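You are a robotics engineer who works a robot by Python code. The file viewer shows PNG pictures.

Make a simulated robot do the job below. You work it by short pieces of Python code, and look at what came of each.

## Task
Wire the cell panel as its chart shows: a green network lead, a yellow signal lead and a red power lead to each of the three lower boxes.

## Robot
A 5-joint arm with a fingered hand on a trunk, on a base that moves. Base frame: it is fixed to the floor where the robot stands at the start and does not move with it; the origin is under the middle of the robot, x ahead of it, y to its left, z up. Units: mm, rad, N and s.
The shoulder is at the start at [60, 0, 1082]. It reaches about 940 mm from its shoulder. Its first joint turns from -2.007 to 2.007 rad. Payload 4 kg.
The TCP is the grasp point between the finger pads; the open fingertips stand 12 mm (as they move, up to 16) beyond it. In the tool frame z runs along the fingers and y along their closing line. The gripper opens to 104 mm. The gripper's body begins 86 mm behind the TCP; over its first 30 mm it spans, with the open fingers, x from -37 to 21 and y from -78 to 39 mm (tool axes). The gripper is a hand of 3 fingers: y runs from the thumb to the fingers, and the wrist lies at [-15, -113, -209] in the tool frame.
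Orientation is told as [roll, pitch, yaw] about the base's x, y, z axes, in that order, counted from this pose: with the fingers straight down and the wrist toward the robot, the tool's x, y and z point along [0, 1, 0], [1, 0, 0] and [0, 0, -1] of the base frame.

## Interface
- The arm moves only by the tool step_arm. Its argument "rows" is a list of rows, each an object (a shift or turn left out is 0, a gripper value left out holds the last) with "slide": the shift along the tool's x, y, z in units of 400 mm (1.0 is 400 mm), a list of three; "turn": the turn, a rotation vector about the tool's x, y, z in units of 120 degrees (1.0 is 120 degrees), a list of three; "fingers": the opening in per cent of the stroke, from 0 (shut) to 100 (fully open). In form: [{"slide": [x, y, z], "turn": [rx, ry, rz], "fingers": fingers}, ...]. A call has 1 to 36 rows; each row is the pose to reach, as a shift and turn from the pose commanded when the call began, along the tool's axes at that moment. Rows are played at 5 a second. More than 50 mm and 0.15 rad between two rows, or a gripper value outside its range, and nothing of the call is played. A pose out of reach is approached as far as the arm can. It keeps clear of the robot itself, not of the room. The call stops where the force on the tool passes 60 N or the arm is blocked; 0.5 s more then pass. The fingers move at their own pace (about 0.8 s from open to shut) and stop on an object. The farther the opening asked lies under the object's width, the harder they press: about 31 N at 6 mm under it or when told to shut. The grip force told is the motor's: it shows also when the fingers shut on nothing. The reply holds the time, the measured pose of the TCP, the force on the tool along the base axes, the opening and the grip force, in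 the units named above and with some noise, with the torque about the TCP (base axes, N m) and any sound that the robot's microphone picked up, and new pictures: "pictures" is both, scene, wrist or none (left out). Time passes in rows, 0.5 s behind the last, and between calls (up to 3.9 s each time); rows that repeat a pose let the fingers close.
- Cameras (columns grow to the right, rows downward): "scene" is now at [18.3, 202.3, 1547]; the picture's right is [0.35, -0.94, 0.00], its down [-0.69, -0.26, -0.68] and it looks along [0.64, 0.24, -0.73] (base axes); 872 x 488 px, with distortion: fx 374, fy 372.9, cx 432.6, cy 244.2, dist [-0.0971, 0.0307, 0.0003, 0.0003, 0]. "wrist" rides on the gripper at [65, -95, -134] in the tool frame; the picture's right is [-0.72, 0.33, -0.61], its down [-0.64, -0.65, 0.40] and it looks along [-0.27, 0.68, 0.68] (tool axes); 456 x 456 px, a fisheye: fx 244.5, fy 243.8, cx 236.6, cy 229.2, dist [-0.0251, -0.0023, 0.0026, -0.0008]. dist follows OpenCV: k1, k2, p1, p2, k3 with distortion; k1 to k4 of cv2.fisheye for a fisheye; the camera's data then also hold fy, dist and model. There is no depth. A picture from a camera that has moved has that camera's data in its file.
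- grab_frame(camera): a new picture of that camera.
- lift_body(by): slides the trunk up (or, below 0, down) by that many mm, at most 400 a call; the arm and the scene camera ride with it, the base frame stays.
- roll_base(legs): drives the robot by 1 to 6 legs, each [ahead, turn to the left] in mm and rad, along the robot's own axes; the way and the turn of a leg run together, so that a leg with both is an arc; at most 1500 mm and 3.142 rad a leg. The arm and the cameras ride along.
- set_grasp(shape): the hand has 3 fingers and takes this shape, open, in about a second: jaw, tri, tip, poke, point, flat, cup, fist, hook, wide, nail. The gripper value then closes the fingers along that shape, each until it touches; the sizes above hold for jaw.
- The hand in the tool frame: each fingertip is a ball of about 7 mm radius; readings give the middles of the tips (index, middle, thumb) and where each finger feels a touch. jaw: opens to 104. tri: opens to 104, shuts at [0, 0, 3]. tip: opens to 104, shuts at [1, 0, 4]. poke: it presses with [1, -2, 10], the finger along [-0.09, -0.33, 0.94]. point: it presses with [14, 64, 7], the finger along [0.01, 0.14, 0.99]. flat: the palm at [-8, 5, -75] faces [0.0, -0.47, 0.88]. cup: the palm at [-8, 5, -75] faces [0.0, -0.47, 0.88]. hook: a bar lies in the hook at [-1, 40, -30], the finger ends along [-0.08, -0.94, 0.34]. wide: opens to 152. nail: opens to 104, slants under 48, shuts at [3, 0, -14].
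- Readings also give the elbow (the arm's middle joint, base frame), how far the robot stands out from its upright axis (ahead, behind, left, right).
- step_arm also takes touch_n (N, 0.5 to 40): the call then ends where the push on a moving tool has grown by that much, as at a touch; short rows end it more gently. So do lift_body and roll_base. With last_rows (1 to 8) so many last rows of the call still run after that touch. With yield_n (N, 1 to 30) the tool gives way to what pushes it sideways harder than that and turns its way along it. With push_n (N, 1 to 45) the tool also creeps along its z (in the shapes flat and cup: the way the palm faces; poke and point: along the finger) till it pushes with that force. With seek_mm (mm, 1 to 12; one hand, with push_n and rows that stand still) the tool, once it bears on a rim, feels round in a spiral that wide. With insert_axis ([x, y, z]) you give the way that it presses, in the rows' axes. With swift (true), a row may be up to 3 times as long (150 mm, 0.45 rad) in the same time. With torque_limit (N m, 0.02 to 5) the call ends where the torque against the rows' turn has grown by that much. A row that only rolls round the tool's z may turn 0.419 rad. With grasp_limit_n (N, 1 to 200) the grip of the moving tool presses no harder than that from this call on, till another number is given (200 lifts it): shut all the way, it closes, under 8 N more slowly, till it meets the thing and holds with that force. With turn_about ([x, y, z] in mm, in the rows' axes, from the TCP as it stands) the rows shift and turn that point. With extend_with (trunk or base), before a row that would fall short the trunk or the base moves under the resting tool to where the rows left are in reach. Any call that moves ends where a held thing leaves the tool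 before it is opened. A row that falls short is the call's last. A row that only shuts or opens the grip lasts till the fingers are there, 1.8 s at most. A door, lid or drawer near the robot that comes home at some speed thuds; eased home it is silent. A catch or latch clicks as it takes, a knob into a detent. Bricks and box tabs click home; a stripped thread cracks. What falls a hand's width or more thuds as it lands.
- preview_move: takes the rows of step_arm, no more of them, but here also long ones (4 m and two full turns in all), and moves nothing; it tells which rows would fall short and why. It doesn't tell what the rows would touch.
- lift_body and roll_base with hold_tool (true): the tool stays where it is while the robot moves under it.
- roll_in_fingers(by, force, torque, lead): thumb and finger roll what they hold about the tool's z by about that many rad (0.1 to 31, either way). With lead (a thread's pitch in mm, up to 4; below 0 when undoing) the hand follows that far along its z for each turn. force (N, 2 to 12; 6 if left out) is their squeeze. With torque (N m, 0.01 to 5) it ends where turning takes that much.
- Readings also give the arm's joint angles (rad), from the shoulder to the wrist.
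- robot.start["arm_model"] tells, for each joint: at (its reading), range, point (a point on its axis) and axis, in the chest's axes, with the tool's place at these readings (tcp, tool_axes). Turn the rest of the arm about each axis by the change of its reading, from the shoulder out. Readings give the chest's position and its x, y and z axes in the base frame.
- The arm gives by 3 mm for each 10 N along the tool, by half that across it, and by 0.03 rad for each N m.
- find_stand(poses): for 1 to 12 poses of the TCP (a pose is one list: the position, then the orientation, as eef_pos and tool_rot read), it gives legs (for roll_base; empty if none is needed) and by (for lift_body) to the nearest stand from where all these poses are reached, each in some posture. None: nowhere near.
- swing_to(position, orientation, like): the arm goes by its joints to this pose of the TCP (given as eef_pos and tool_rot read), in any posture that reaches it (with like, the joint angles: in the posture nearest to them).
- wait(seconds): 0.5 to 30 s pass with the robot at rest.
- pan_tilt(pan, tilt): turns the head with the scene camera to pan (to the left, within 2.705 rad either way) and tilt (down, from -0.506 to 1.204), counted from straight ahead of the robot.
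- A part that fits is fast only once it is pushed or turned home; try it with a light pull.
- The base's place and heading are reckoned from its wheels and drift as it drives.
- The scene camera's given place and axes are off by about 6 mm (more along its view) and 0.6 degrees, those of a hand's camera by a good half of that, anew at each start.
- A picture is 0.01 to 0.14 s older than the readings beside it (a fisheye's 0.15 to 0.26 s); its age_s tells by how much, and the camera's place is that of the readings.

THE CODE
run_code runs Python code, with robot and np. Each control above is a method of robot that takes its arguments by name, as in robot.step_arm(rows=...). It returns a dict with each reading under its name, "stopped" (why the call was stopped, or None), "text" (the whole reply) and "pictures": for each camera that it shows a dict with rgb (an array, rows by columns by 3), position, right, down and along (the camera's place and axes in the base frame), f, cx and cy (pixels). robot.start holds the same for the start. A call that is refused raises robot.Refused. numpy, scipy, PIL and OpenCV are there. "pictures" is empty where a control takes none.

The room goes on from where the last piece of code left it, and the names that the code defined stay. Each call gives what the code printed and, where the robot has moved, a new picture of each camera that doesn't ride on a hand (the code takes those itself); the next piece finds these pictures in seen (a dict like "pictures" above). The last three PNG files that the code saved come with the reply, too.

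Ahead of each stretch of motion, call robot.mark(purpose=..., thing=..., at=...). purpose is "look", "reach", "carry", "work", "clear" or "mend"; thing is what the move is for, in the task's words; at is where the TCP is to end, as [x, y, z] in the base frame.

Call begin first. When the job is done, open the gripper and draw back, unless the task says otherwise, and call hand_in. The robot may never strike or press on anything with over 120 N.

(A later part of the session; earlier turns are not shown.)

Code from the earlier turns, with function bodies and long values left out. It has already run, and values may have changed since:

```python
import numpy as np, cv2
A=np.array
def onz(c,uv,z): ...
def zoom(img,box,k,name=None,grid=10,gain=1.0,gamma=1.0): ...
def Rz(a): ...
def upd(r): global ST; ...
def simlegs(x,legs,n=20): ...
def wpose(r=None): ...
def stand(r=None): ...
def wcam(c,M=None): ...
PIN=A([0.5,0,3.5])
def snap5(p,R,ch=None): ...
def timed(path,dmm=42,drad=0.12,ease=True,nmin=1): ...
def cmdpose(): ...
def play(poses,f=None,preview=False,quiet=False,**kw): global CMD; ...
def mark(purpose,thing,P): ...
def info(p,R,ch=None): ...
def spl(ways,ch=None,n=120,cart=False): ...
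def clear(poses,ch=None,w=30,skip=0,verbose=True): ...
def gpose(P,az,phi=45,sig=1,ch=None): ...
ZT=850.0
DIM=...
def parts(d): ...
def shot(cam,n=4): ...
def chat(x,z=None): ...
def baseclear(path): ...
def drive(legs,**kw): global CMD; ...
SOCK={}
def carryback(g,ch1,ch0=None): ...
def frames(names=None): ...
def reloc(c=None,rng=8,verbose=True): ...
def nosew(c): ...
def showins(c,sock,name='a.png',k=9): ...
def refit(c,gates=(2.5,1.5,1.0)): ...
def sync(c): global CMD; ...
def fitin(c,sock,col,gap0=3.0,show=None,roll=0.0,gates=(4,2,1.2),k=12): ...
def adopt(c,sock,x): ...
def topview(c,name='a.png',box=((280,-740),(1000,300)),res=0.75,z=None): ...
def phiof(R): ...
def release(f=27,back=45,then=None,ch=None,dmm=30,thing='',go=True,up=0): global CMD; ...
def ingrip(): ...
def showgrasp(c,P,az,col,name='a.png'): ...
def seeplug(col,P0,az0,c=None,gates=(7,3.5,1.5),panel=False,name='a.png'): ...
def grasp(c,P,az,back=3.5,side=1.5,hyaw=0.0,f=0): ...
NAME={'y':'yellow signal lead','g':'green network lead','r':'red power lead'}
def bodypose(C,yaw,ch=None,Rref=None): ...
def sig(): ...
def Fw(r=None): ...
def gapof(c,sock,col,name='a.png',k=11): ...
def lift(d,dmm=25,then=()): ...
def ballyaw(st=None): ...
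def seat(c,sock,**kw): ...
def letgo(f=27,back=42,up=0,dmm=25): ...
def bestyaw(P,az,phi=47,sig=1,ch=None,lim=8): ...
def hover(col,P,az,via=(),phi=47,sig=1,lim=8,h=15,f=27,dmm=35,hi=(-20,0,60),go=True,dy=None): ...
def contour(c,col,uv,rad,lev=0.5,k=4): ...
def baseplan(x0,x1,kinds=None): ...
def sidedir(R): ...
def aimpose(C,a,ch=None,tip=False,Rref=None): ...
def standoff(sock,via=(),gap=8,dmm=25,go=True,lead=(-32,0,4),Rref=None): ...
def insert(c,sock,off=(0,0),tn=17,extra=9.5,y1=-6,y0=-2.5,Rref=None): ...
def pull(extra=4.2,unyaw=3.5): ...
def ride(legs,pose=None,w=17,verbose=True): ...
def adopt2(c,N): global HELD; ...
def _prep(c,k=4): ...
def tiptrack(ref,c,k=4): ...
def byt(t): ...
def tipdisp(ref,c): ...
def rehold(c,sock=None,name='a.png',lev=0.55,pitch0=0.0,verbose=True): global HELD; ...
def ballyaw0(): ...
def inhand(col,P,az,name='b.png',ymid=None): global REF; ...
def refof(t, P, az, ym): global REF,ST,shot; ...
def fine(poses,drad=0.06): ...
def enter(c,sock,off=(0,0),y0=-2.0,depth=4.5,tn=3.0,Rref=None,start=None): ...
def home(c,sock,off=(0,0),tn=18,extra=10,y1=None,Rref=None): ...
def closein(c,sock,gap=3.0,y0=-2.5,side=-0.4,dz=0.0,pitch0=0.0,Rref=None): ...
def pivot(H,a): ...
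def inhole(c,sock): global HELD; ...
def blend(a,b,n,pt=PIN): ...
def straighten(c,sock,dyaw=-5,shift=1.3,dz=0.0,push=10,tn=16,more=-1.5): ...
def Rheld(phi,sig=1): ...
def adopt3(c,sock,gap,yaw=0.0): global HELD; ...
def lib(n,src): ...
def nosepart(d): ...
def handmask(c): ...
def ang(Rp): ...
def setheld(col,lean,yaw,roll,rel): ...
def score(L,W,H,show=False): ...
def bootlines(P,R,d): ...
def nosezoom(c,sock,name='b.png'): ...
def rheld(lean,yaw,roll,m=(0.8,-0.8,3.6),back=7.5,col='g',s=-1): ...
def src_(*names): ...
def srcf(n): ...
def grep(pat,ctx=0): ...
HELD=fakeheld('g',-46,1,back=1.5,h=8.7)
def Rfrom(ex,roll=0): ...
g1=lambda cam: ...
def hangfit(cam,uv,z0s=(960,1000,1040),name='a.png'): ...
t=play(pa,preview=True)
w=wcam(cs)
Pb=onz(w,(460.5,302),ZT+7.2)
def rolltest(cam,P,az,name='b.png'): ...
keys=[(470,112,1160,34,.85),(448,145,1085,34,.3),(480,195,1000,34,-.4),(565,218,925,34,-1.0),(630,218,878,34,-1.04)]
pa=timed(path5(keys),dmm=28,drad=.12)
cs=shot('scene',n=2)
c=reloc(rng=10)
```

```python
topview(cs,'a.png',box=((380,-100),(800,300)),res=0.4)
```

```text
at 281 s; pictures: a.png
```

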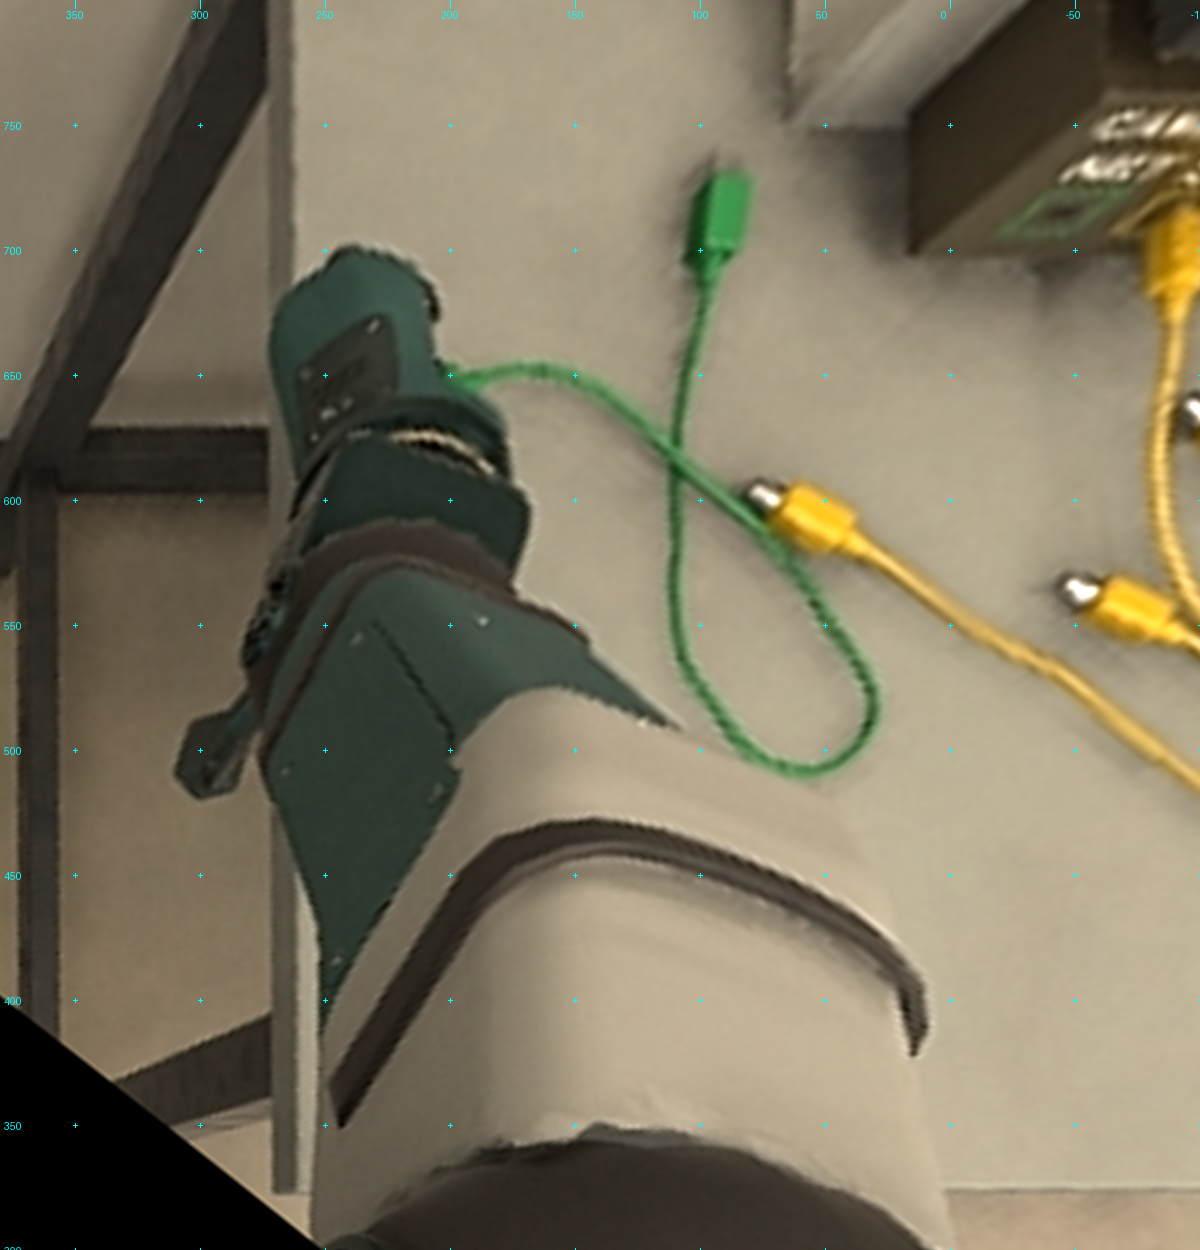

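```python
sync(c); p,R=cmdpose(); P0=p+R@PIN; poses=[]
for t,z in ((.25,874),(.6,870),(.9,866),(1,863),(1,861),(1,859.5),(1,858),(1,856.5),(1,855),(1,853.5)):
    Pn=P0+(A([655,192,0])-P0)*t; Pn[2]=z; poses.append(flatpose(Pn,-46,110)[:2])
r=play(poses,touch_n=2.0); print(key5(wpose()))
pt=turnflat(46,108,1,shift=(22,-6),z1=key5(wpose())[2]+2.2,go=False); print(len(pt))
```

```text
t 283.8 pinch [656.7 190.2 860.2] F [ 1.1 -0.9  3.3] M [ 0.   -0.06 -0.06] w 13.3 g 17.1 tips [[1.7, 13.0, 4.8], [-8.6, -1.9, -59.7], [0.0, -11.7, 1.7]] stop stopped in row 9: the force on the tool changed by as much as was asked; the commanded pose now lies on the row's line, as far along as the tool got
    touch: [[1.2, 9.4, 4.9], -, [0.4, -7.2, 2.0]]
    joints allow a turn about the tool's z of: [0.0, 0.0]
    stopped in row 9: the force on the tool changed by as much as was asked; the commanded pose now lies on the row's line, as far along as the tool got
    err to aim [ 1.7 -1.8  6.7] [-0.41  0.09  0.42]
[656.662 190.171 860.246  33.622  -1.056]
clear {'table': (4.0, 0, 0)} qmargin 0.65 reach 0.859
lean -46.4 -> 46.0, az -> 18.6
23
at 284 s; pictures: scene
```

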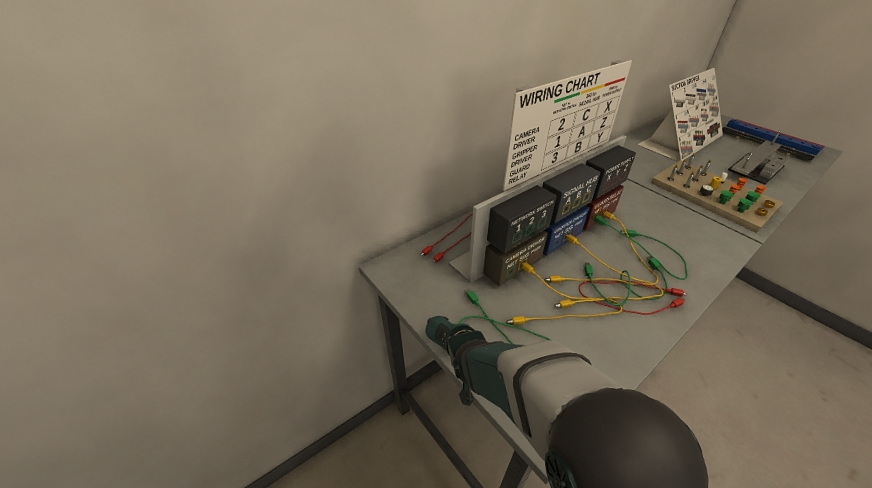

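```python
z0=key5(wpose())[2]
pt=turnflat(46,108,1,shift=(14,-4),z1=z0+0.9,go=False)
mark('carry',NAME['g'],pt[-1][0])
r=play(pt,f=0,grasp_limit_n=5.5,touch_n=9)
c=shot('wrist'); zoom(c,(140,215,280,335),7,'a.png',20,gain=1.4); print(key5(wpose()))
```

```text
clear {'table': (3.9, 0, 0)} qmargin 0.65 reach 0.853
lean -46.4 -> 46.0, az -> 18.4
t 289.1 pinch [670.8 185.9 860.6] F [-0.3  0.3 -0.1] M [0.01 0.03 0.  ] w 11.3 g 2.8 tips [[0.5, 11.1, 2.8], [-9.2, -3.4, -54.6], [-0.3, -11.7, 3.2]] stop None
    touch: [[0.3, 9.1, 2.7], -, [-0.9, -9.1, 4.7]]
    joints allow a turn about the tool's z of: [0.0, 0.0]
    err to aim [ 0.1 -0.3 -0.6] [ 0.58  0.06 -0.34]
[670.76  185.855 860.558  34.021   1.054]
at 289 s; pictures: scene, a.png
```

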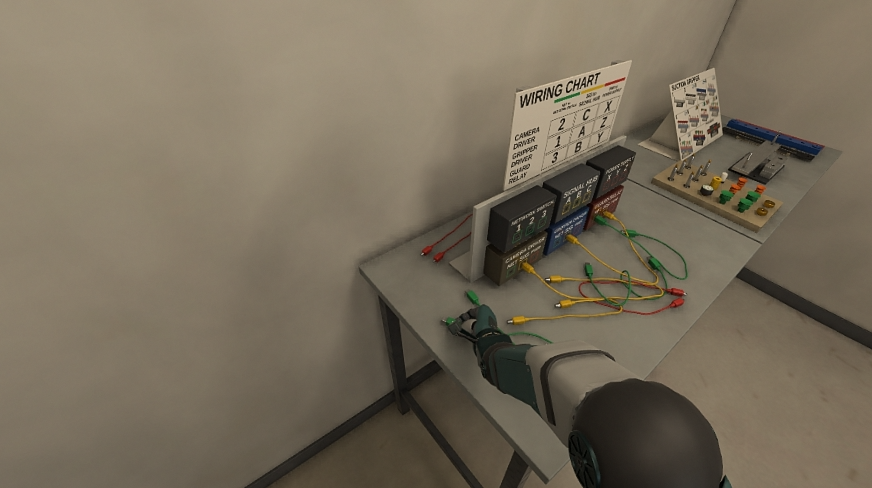

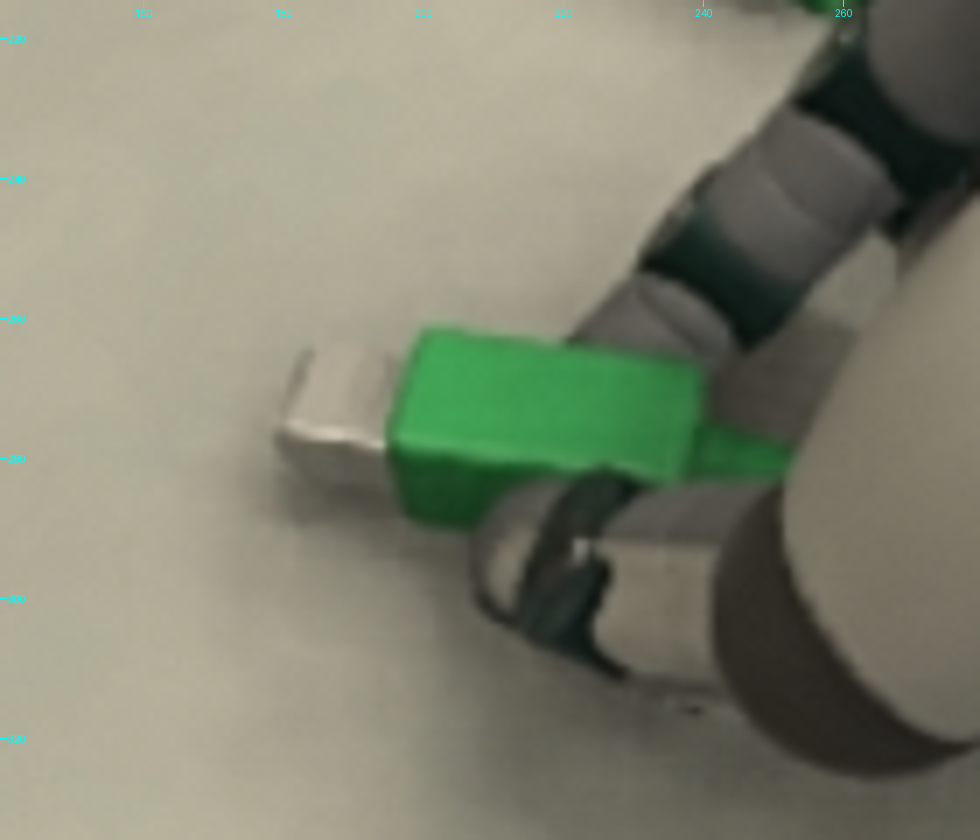

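```python
G1A=A([588.7,-206.8,ZT+7.2])
for u in (480,520,560,600):
  for v in (560,600):
    ch=chat([u,v,np.pi]); g=gpose(G1A+[0,0,2.5],-43.5,45,1,ch=ch); print(u,v,'phi %.1f'%phiof(g[1]),info(*g,ch),baseclear([[u,v,0]])['barL'])
HELD=fakeheld('g',47,1)
for x in ([100,380,-2.3],[120,420,-2.3],[140,440,-2.3],[160,460,-2.3],[180,480,-2.3]):
    ch=chat(x); g=aimpose(SOCK['gripNET']+[2,0,0],-1,ch=ch,tip=True); print(x,'levelphi %.1f'%levelphi('gripNET',ch),info(*g[:2],ch),baseclear([x])['legL'],np.linalg.norm(A(x[:2])-G1A[:2]).round())
```

```text
Traceback (most recent call last):
  File "code174", line 4, in <module>
    ch=chat([u,v,np.pi]); g=gpose(G1A+[0,0,2.5],-43.5,45,1,ch=ch); print(u,v,'phi %.1f'%phiof(g[1]),info(*g,ch),baseclear([[u,v,0]])['barL'])
                            ~~~~~^^^^^^^^^^^^^^^^^^^^^^^^^^^^^^^^
  File "code19", line 2, in gpose
    Rg=Rgrasp(np.radians(az),np.radians(phi),sig); return fit5(A(P,float),Rg,Rg[:,1],ch=ch)[:2]
                                                          ~~~~~~~~~~~~~~~~~~~~~~~~~~~~~~~~~^^^^
TypeError: 'NoneType' object is not subscriptable
at 289 s; pictures: none, as the robot has not moved
```

```python
for u in (480,520,560,600):
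  for v in (560,600):
    ch=chat([u,v,np.pi]); out=[]
    for ph in (45,50): p_,R_,a_=flatpose(G1A+[0,0,2.5],ph,-43.5,1,ch=ch); out.append('%d: az %.1f'%(ph,a_))
    print(u,v,out,info(p_,R_,ch),baseclear([[u,v,0]])['barL'])
H0=HELD; HELD=fakeheld('g',47,1)
for x in ([100,380,-2.3],[120,420,-2.3],[140,440,-2.3],[160,460,-2.3],[180,480,-2.3]):
    ch=chat(x); g=aimpose(SOCK['gripNET']+[2,0,0],-1,ch=ch,tip=True); print(x,'levelphi %.1f'%levelphi('gripNET',ch),info(*g[:2],ch),baseclear([x])['legL'],np.linalg.norm(A(x[:2])-G1A[:2]).round())
```

```text
480 560 ['45: az -33.7', '50: az -36.0'] q [-1.74  1.05  1.35 -0.28  1.1 ] err -0.000 reach 0.844 margin 0.22 54
480 600 ['45: az -34.2', '50: az -36.5'] q [-1.73  1.15  1.12 -0.16  1.1 ] err -0.000 reach 0.900 margin 0.23 94
520 560 ['45: az -36.6', '50: az -38.9'] q [-1.69  1.03  1.39 -0.3   1.1 ] err 0.000 reach 0.834 margin 0.27 54
520 600 ['45: az -36.9', '50: az -39.2'] q [-1.68  1.13  1.16 -0.19  1.1 ] err 0.000 reach 0.889 margin 0.28 94
560 560 ['45: az -39.6', '50: az -41.9'] q [-1.63  1.02  1.41 -0.32  1.1 ] err -0.000 reach 0.826 margin 0.32 54
560 600 ['45: az -39.7', '50: az -42.1'] q [-1.63  1.12  1.2  -0.2   1.1 ] err -0.000 reach 0.882 margin 0.32 94
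600 560 ['45: az -42.5', '50: az -44.9'] q [-1.58  1.01  1.43 -0.33  1.1 ] err 0.000 reach 0.821 margin 0.37 54
600 600 ['45: az -42.6', '50: az -44.9'] q [-1.58  1.11  1.22 -0.21  1.1 ] err 0.000 reach 0.877 margin 0.37 94
[100, 380, -2.3] levelphi 53.6 q [-1.53  1.01  1.22 -0.02  1.14] err -0.000 reach 0.877 margin 0.42 15 764.0
[120, 420, -2.3] levelphi 46.5 q [-1.48  1.05  1.19 -0.1   1.05] err -0.000 reach 0.884 margin 0.48 23 783.0
[140, 440, -2.3] levelphi 42.6 q [-1.44  1.05  1.22 -0.2   0.99] err -0.000 reach 0.876 margin 0.51 22 787.0
[160, 460, -2.3] levelphi 39.2 q [-1.41  1.06  1.25 -0.31  0.91] err -0.000 reach 0.868 margin 0.54 23 793.0
[180, 480, -2.3] levelphi 36.2 q [-1.38  1.08  1.28 -0.47  0.82] err 0.000 reach 0.862 margin 0.58 27 799.0
at 289 s; pictures: none, as the robot has not moved
```

```python
HELD=fakeheld('g',45,1)
p,R=cmdpose(); b=snap5(p-R[:,2]*30+[0,0,8],R); k=key5(b)
pa=timed(path5([k,(575,190,985,36,1.05)]),dmm=35); clear(pa,w=27)
x0=stand(); l1=[-90,np.radians(-178)-x0[2]]; x1=simlegs(x0,[l1])[-1]; d=A([603,600])-x1[:2]; h=np.arctan2(-d[1],-d[0]); l1[1]=(h-x0[2]+np.pi)%(2*np.pi)-np.pi; x1=simlegs(x0,[l1])[-1]
legs=[l1,[-np.linalg.norm(A([603,600])-x1[:2]),0]]; print(legs); g,xe,wst=ride(legs,pose=pa[-1],w=27)
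mark('clear',NAME['g'],pa[-1][0])
r=play([(p,R)]+pa,f=27,grasp_limit_n=200)
if wst>30 and not r['stopped']:
    mark('reach',NAME['g'],G1A); r=drive(legs); r=upd(robot.pan_tilt(pan=1.6,tilt=0.8)); cs=shot('scene',n=3); topview(cs,'a.png')
```

```text
clear {'table': (12.5, 0, 1)} qmargin 0.57 reach 0.747
[[-90, np.float64(-1.4391875612309768)], [np.float64(-512.7064698305085), 0]]
ride {} tool ends [322.  13. 987.] stand [603. 599.] -180.1 {'legL': 93, 'legR': 972, 'legLb': 183, 'barL': 93, 'barR': 979, 'wall': 86, 'edge': 337}
t 291.8 pinch [574.6 188.1 985.7] F [ 1.   0.2 -0.3] M [-0.01 -0.01  0.  ] w 30.4 g 0.0 tips [[-0.1, 21.0, 3.5], [-9.3, -2.7, -47.5], [0.6, -21.8, 2.6]] stop None
    joints allow a turn about the tool's z of: [0.0, 0.0]
    err to aim [-0.4 -1.9  0.7] [-0.06 -0.05 -0.07]
t 298.4 pinch [295.8   6.3 984.3] F [-0.   0.1  0.1] M [0.01 0.02 0.03] w 30.4 g 0.1 tips [[-0.1, 21.0, 3.5], [-9.3, -2.7, -47.5], [0.6, -21.8, 2.6]] stop None
stand [598.104 582.862   3.111] wanted [603.    598.645  -3.143]
at 300 s; pictures: scene, a.png
```

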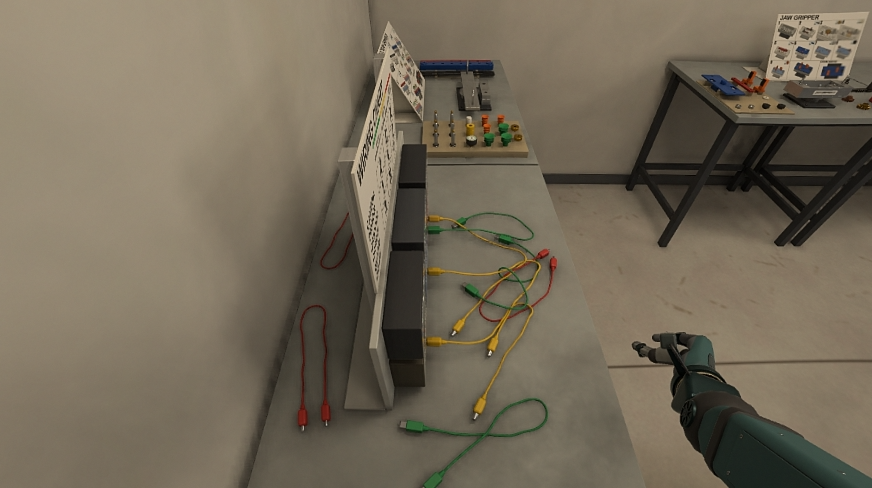

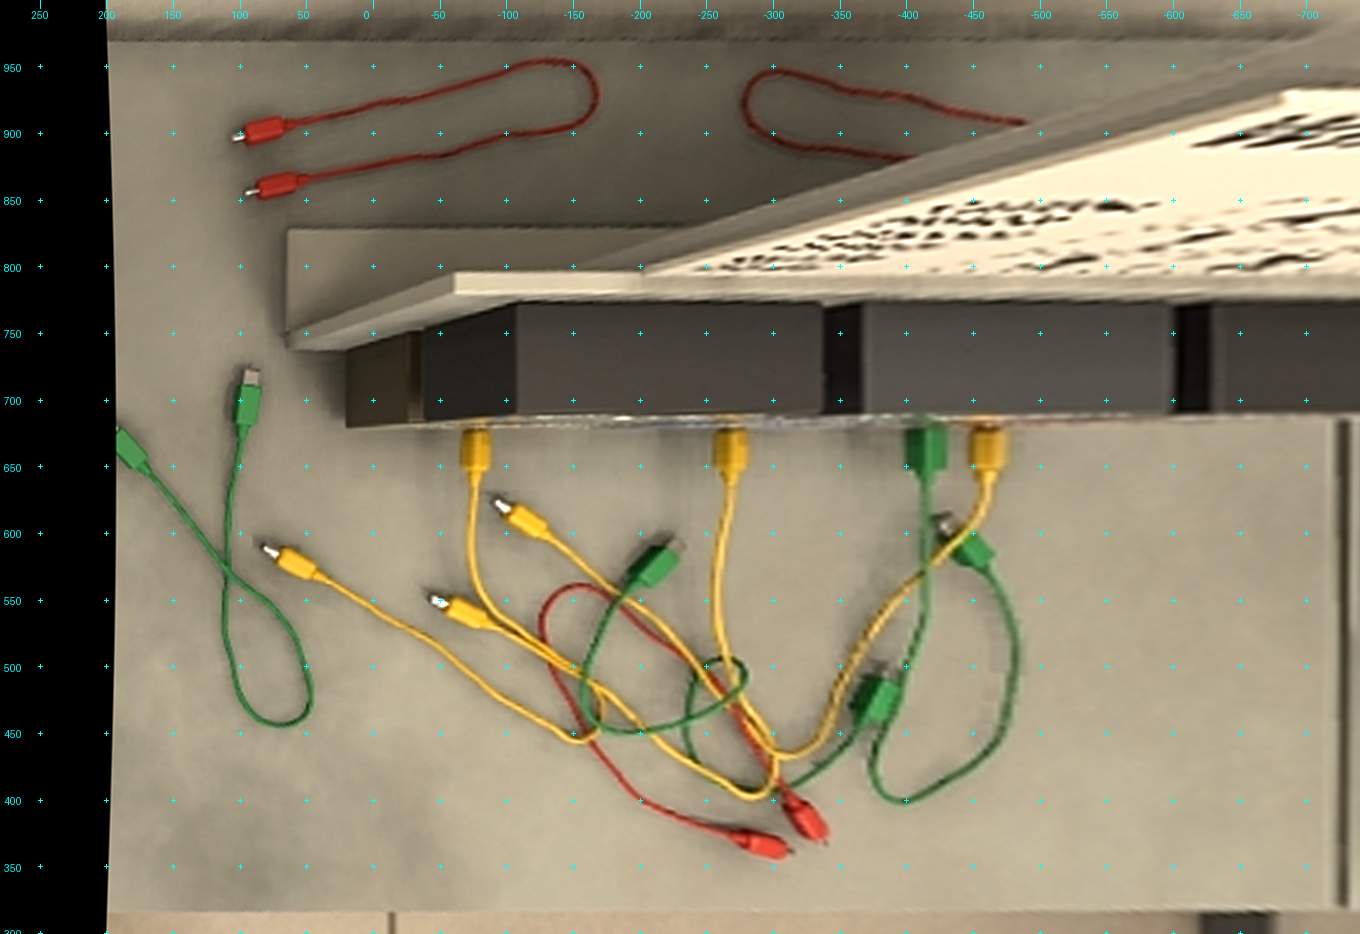

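```python
sceneloc(cs,[((435,342),seatedpt('camSIG')),((435.5,271.5),seatedpt('gripSIG')),((435,218),seatedpt('guardSIG')),((434,229.5),seatedpt('guardNET')),((471.5,290),G1A),((506,239),(490.4,-375,ZT+7))])
print(stand())
pa=hover('g',G1A,-43.5,phi=46,h=19,go=False); print(len(pa))
r=hover('g',G1A,-43.5,phi=46,h=19)
c,P,az=seeplug('g',G1A,-43.5,panel=False); zoom(c,(0,0,456,456),2,'b.png',50,gain=1.2)
```

```text
shift [18.2 -2.4] turn -0.14 res [-0.1 -0.9 -0.8 -0.5 -0.4  0.5  0.6  0.3  1.4  0.9 -0.3  0.1]
[616.621 580.425   3.108]
clear {'table': (19.2, 12, 0), 'boxes': (47.1, 12, 17)} qmargin 0.36 reach 0.855
hand yaw off -0.5 phi 45.1 q [-1.59  1.01  1.31 -0.15  1.03] err 0.000 reach 0.855 margin 0.36
13
clear {'table': (19.2, 12, 0), 'boxes': (47.1, 12, 17)} qmargin 0.36 reach 0.855
hand yaw off -0.5 phi 45.1 q [-1.59  1.01  1.31 -0.15  1.03] err 0.000 reach 0.855 margin 0.36
t 303.2 pinch [ 586.8 -206.3  875.5] F [ 0.7 -0.1  0.6] M [-0.02 -0.02  0.01] w 30.4 g 0.1 tips [[-0.1, 21.0, 3.5], [-9.3, -2.7, -47.5], [0.6, -21.8, 2.6]] stop None
    joints allow a turn about the tool's z of: [0.0, 0.0]
    err to aim [ 0.6 -1.9 -0.7] [-0.21  0.12  0.16]
plug [ 590.9 -208.4  857.2] az -45.1 n 67 e 0.15 pinch rel [-4.6 -1.6 18.5] phi 45.0 hand az -43.7
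at 303 s; pictures: scene, a.png, b.png
```

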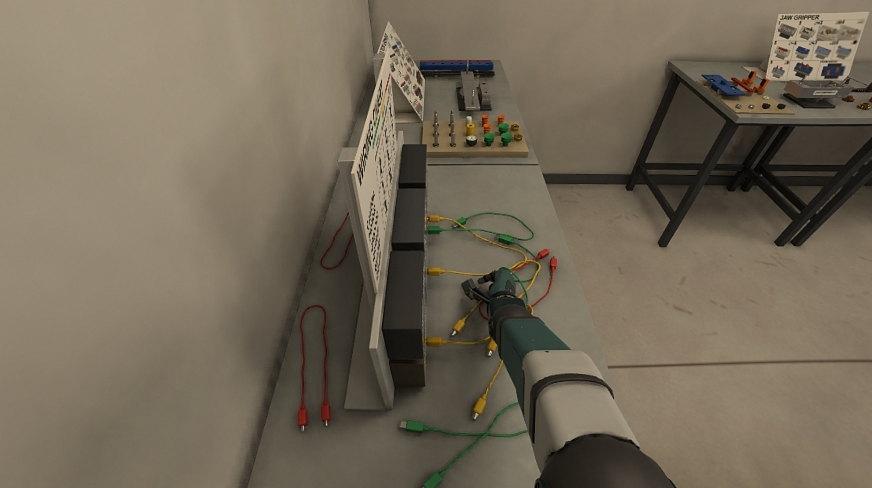

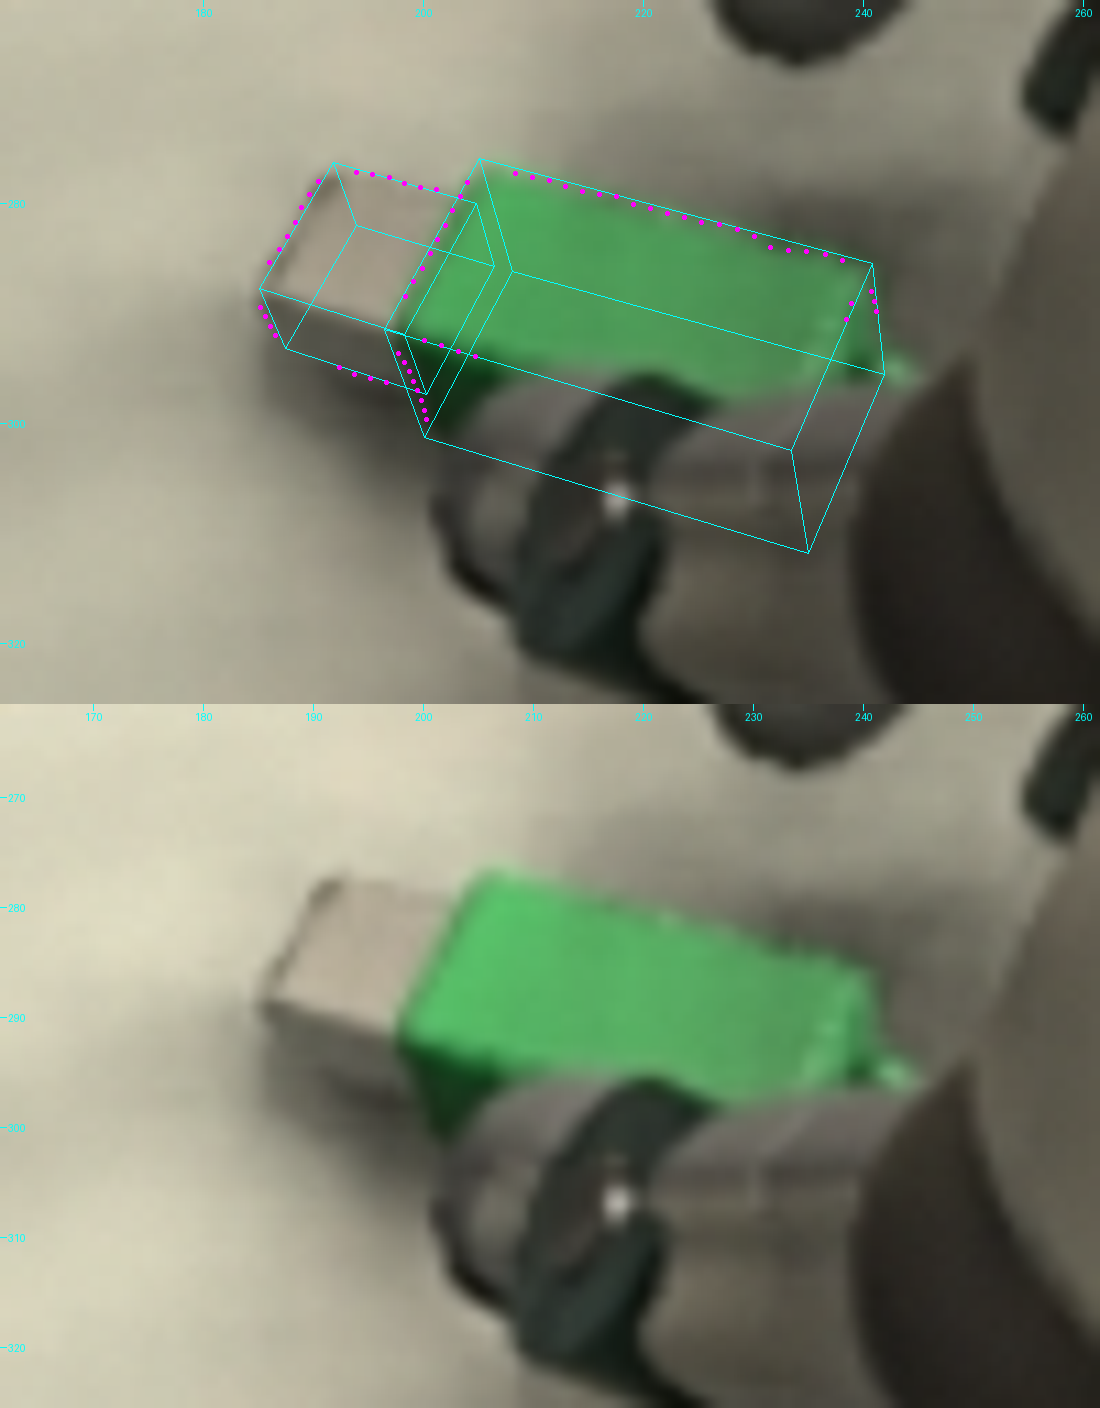

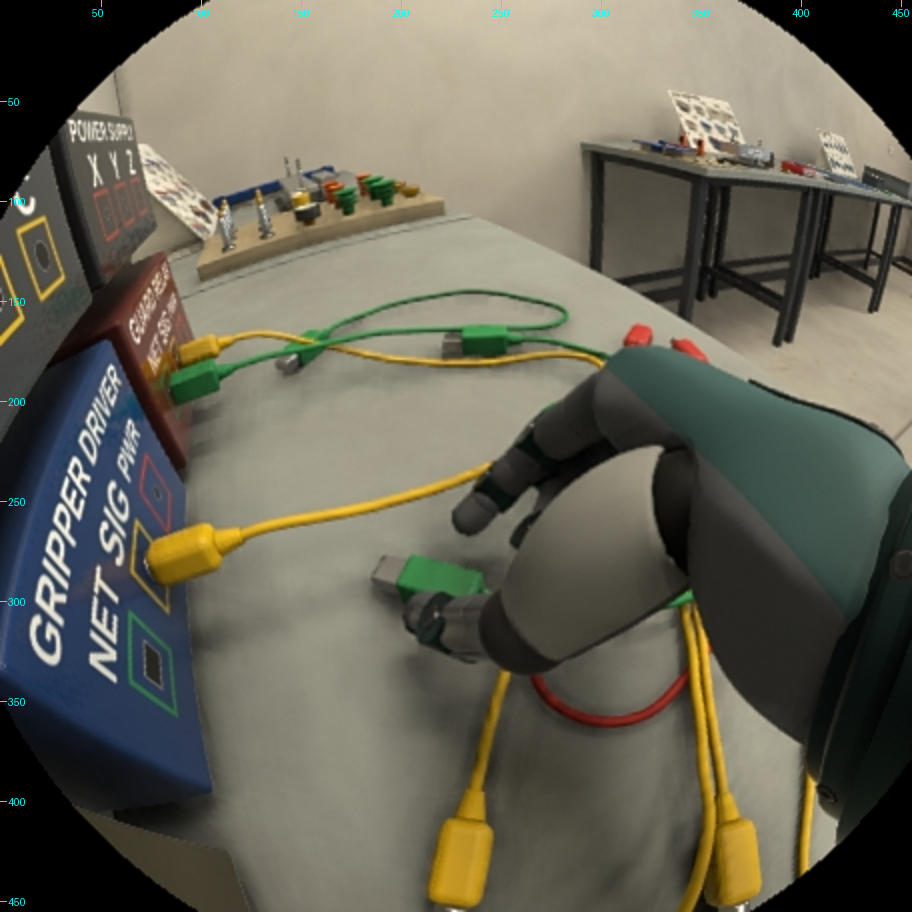

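```python
c.pop('fix',None); c.pop('tool',None)
c,P,az=seeplug('g',P,-45,c=c,panel=True,spread=(0,))
p,R=c['tool']; hy=az-np.arctan2(R[0,1],-R[1,1]); print(np.degrees(hy))
ok=descend(c,P,az,back=3.5,side=0.5,hyaw=float(np.clip(hy,-.03,.03)))
if ok:
    r=shut(200); c=reloc(); HELD=fakeheld('g',leanof(c['tool'][1],1),1); refitg(c); print(key5(wpose()))
```

```text
panel n 136 med px 0.07 shift [-2.3 -1.3 -1. ] rot [ 0.03  0.18 -0.03] sd [0.26 0.16 0.2 ]
plug [ 588.2 -208.9  857.2] az -45.2 n 66 e 0.15 pinch rel [-4.1 -2.2 17.5] phi 44.8 hand az -43.7
-1.504270613811899
t 305.7 pinch [ 587.  -206.9  858.6] F [-0.3 -0.1  0.5] M [ 0.01  0.01 -0.02] w 26.3 g 12.1 tips [[1.0, 12.9, 1.9], [-8.2, -2.5, -49.7], [0.7, -14.3, 1.8]] stop stopped in row 10: the force on the tool changed by as much as was asked; the commanded pose now lies on the row's line, as far along as the tool got
    touch: [[0.6, 8.3, 2.3], -, [0.8, -8.1, 0.6]]
    joints allow a turn about the tool's z of: [0.0, 0.0]
    stopped in row 10: the force on the tool changed by as much as was asked; the commanded pose now lies on the row's line, as far along as the tool got
    err to aim [ 0.9 -0.9  6.6] [-0.05 -0.32 -0.32]
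t 306.6 pinch [ 587.1 -207.4  860.7] F [-0.1 -0.2  0. ] M [-0.    0.01  0.01] w 19.4 g 30.7 tips [[1.9, 11.4, 1.5], [-7.8, -3.5, -57.8], [-0.6, -11.6, 1.0]] stop None
    touch: [[1.6, 8.1, 1.8], -, [-0.4, -7.8, 0.5]]
    joints allow a turn about the tool's z of: [0.0, 0.0]
    err to aim [ 0.1 -0.5  1.9] [-0.16 -0.08  0.23]
panel n 136 med px 0.07 shift [-0.6 -0.6  0.2] rot [0.06 0.13 0.05] sd [0.24 0.14 0.26]
held: lean 50.5 yaw 3.0 roll 0.8 pinch rel [-3.   1.3  2.1] n 68 e 0.14 sd [0.2 0.4 0.6] [1.  0.9 1.1]
[ 586.326 -207.912  860.816   31.685    1.081]
at 307 s; pictures: scene, a.png
```

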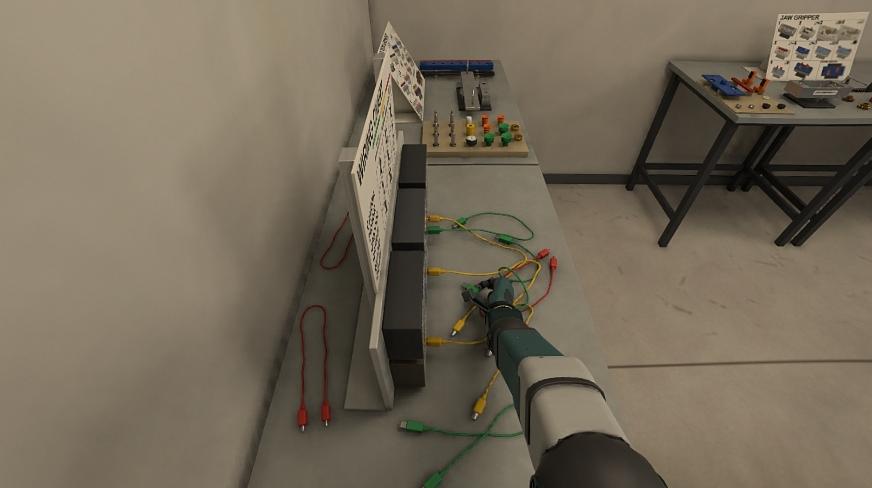

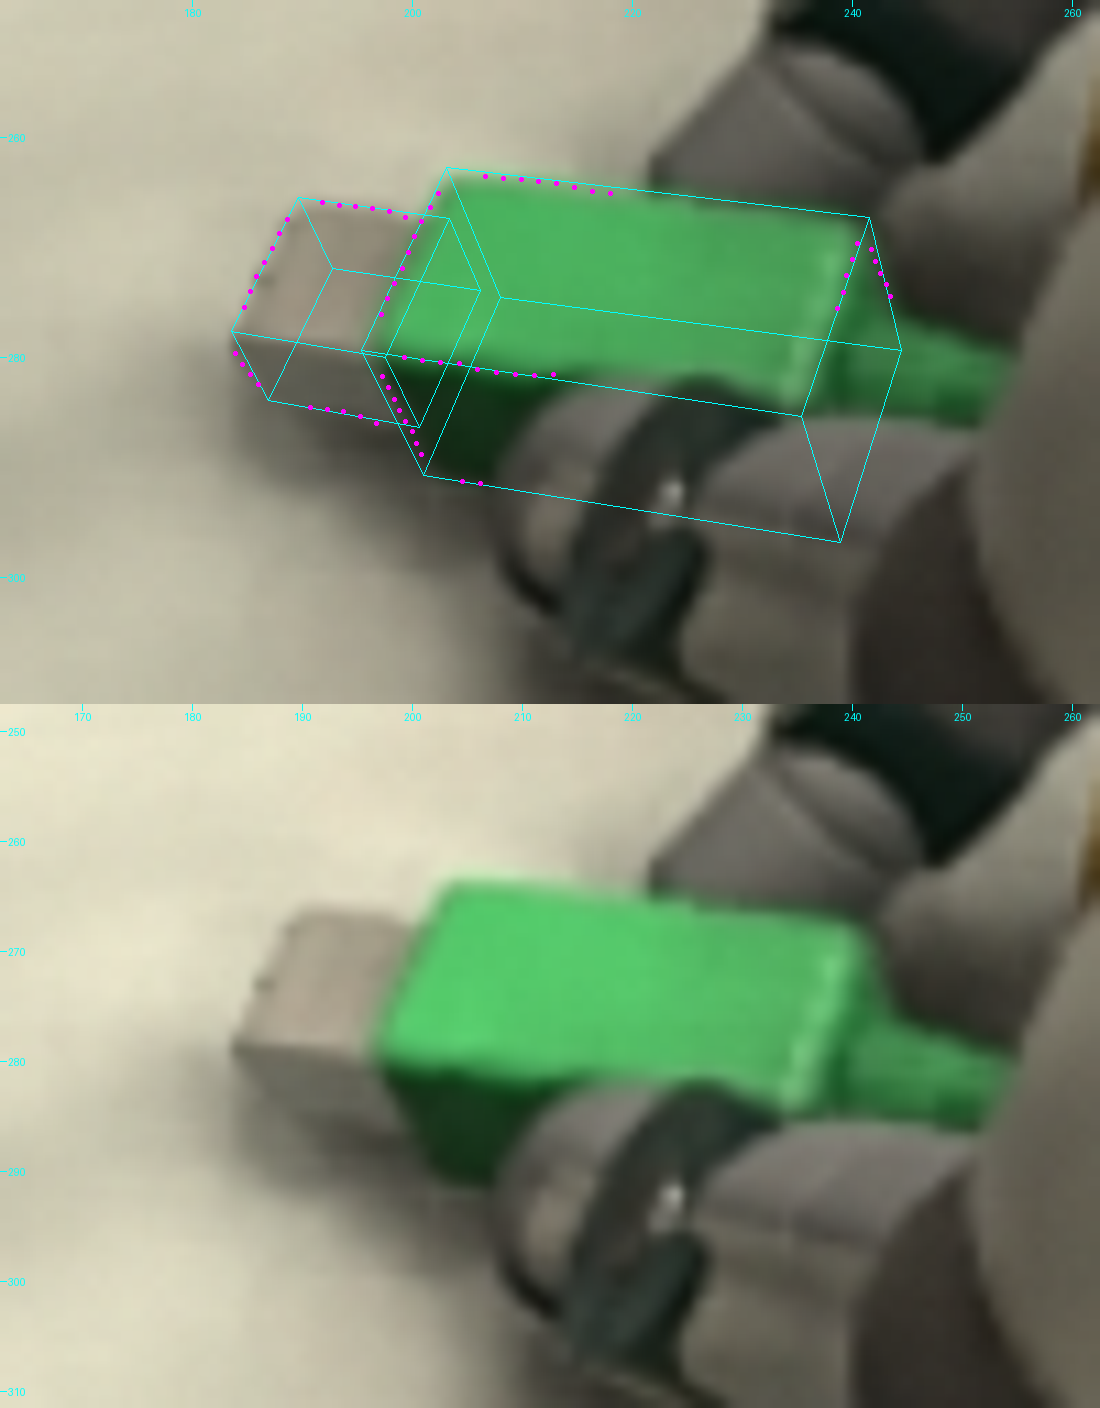

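```python
x0=stand(); print(x0)
sync(c); p,R=cmdpose(); up=snap5(p+[8,22,42],R)
for L,t in ((520,40),(540,42),(560,44),(540,38),(560,40),(580,42),(560,36),(580,38),(600,40)):
    legs=[[L,np.radians(t)]]; pp=simlegs(x0,legs,20); x1=pp[-1]; ch=chat(x1)
    g=aimpose(SOCK['gripNET']+[2,0,0],-1,ch=ch,tip=True); e=carryback(up,chat(x0),ch)
    print(L,t,x1[:2].round(),'roll %.1f'%np.degrees(g[2]),info(*g[:2],ch),'leg',baseclear(pp)['legL'],'hand',e[0].round())
```

```text
[612.743 578.543   3.109]
520 40 [128. 420.] roll 1.4 q [-1.65  1.06  1.18 -0.1   1.14] err -0.000 reach 0.887 margin 0.31 leg 8 hand [ 603. -177.  903.]
540 42 [114. 406.] roll 4.6 q [-1.64  1.06  1.16 -0.05  1.19] err -0.000 reach 0.890 margin 0.32 leg 7 hand [ 609. -174.  903.]
560 44 [100. 391.] roll 7.5 q [-1.63  1.05  1.15  0.01  1.23] err 0.000 reach 0.893 margin 0.33 leg 6 hand [ 614. -172.  903.]
540 38 [106. 423.] roll 3.7 q [-1.7   1.13  1.03  0.01  1.17] err -0.000 reach 0.919 margin 0.25 leg 18 hand [ 559. -191.  903.]
560 40 [ 91. 408.] roll 6.6 q [-1.69  1.13  1.01  0.06  1.22] err -0.000 reach 0.922 margin 0.26 leg 16 hand [ 565. -189.  903.]
580 42 [ 77. 393.] roll 9.3 q [-1.68  1.13  0.99  0.11  1.26] err -0.000 reach 0.925 margin 0.27 leg 15 hand [ 572. -187.  903.]
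560 36 [ 84. 426.] roll 5.6 q [-1.75  1.21  0.84  0.13  1.2 ] err -0.000 reach 0.952 margin 0.20 leg 26 hand [ 515. -203.  903.]
580 38 [ 68. 411.] roll 8.4 q [-1.74  1.22  0.81  0.19  1.24] err -0.000 reach 0.956 margin 0.21 leg 25 hand [ 522. -202.  903.]
600 40 [ 54. 396.] roll 10.9 q [-1.73  1.22  0.79  0.23  1.28] err -0.000 reach 0.959 margin 0.22 leg 23 hand [ 528. -201.  903.]
at 307 s; pictures: none, as the robot has not moved
```

```python
for a,L,t in ((80,440,40),(100,420,40),(100,420,43),(120,400,42),(120,400,45),(140,385,45),(100,440,42)):
    legs=[[a,0],[L,np.radians(t)]]; pp=simlegs(x0,legs,10); x1=pp[-1]; ch=chat(x1)
    g=aimpose(SOCK['gripNET']+[2,0,0],-1,ch=ch,tip=True); e=[carryback(up,chat(x0),chat(x))[0][:2].round() for x in pp[::10]]
    print(a,L,t,x1[:2].round(),'roll %.1f'%np.degrees(g[2]),info(*g[:2],ch),'leg',baseclear(pp)['legL'],'hand',e)
```

```text
80 440 40 [123. 447.] roll -0.9 q [-1.63  1.14  1.04 -0.07  1.11] err -0.000 reach 0.916 margin 0.32 leg 33 hand [array([ 592., -184.]), array([ 512., -181.]), array([ 597., -150.])]
100 420 40 [122. 454.] roll -1.5 q [-1.63  1.16  1.   -0.07  1.1 ] err -0.000 reach 0.923 margin 0.33 leg 39 hand [array([ 592., -184.]), array([ 492., -180.]), array([ 596., -143.])]
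100 420 43 [126. 444.] roll -1.0 q [-1.58  1.11  1.09 -0.1   1.11] err -0.000 reach 0.905 margin 0.38 leg 32 hand [array([ 592., -184.]), array([ 492., -180.]), array([ 631., -127.])]
120 400 42 [123. 454.] roll -1.8 q [-1.59  1.15  1.03 -0.08  1.1 ] err -0.000 reach 0.919 margin 0.36 leg 41 hand [array([ 592., -184.]), array([ 472., -180.]), array([ 618., -126.])]
120 400 45 [128. 445.] roll -1.3 q [-1.54  1.1   1.11 -0.12  1.1 ] err -0.000 reach 0.901 margin 0.41 leg 33 hand [array([ 592., -184.]), array([ 472., -180.]), array([ 652., -108.])]
140 385 45 [122. 451.] roll -1.2 q [-1.54  1.13  1.05 -0.09  1.1 ] err -0.000 reach 0.913 margin 0.41 leg 42 hand [array([ 592., -184.]), array([ 452., -179.]), array([ 646., -102.])]
100 440 42 [106. 441.] roll 1.8 q [-1.62  1.16  0.98  0.    1.15] err -0.000 reach 0.928 margin 0.34 leg 39 hand [array([ 592., -184.]), array([ 492., -180.]), array([ 601., -139.])]
at 307 s; pictures: none, as the robot has not moved
```

```python
legs=[[70,0],[458,np.radians(39)]]
p,R=cmdpose(); a_=snap5(p+[2,3,22],R); up=snap5(p+[28,18,58],R)
pa=timed(spl([(p,R),a_,up],cart=True),dmm=20); clear(pa,w=17)
g,xe,wst=ride(legs,pose=up); ch=chat(xe); gi=aimpose(SOCK['gripNET']+[2,0,0],-1,ch=ch,tip=True); print('roll',np.degrees(gi[2]),info(*gi[:2],ch))
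assert wst>20
mark('carry',NAME['g'],gi[0]); r=play(pa)
if not r['stopped']:
    r=drive(legs); c=reloc(rng=20); refitg(c); zoom(c,(0,0,456,456),2,'b.png',50,gain=1.2); print(stand(),key5(wpose()))
```

```text
clear {'table': (7.8, 0, 1), 'boxes': (27.3, 5, 17)} qmargin 0.32 reach 0.851
ride {'table': 59.8, 'boxes': 27.3} tool ends [ 596. -151.  919.] stand [115. 445.] 217.1 {'legL': 34, 'legR': 855, 'legLb': 161, 'barL': 45, 'barR': 860, 'wall': 76, 'edge': 269}
roll 0.35820340229250835 q [-1.66  1.16  0.99 -0.03  1.13] err -0.000 reach 0.926 margin 0.30
t 308.2 pinch [ 614.7 -188.6  917.3] F [-0.4 -0.  -0.2] M [-0.01  0.01  0.  ] w 18.8 g 31.1 tips [[1.9, 11.4, 1.5], [-8.8, -1.7, -58.6], [-0.6, -11.6, 1.0]] stop None
    touch: [[0.7, 8.3, 1.7], -, [1.2, -8.4, 0.5]]
    joints allow a turn about the tool's z of: [0.0, 0.0]
    err to aim [0.2 0.9 0.3] [-0.01 -0.18 -0.13]
t 315.1 pinch [ 574.6 -173.4  916.6] F [0.5 0.5 0. ] M [ 0.02  0.01 -0.02] w 18.5 g 30.7 tips [[1.9, 11.4, 1.5], [-8.8, -1.7, -58.6], [0.8, -12.0, 0.9]] stop stopped in leg 2: the robot was blocked (the scanner: something stands in the base's way); the commanded pose is now the measured one
    touch: [[1.8, 8.5, 1.7], -, [0.4, -8.8, 1.0]]
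    stops so far: 1
    stopped in leg 2: the robot was blocked (the scanner: something stands in the base's way); the commanded pose is now the measured one
stand [296.047 541.307  -2.806] wanted [114.678 444.992   3.789]
panel n 214 med px 0.04 shift [ 0.8  3.7 -2.1] rot [0.08 0.24 0.34] sd [0.19 0.21 0.22]
held: lean 50.0 yaw 3.3 roll 0.7 pinch rel [-3.6  1.8  1.9] n 68 e 0.11 sd [0.3 0.4 0.6] [1. 1. 1.]
[292.647 543.69   -2.8  ] [ 575.461 -169.364  914.332   31.805    1.1  ]
at 315 s; pictures: scene, a.png, b.png
```

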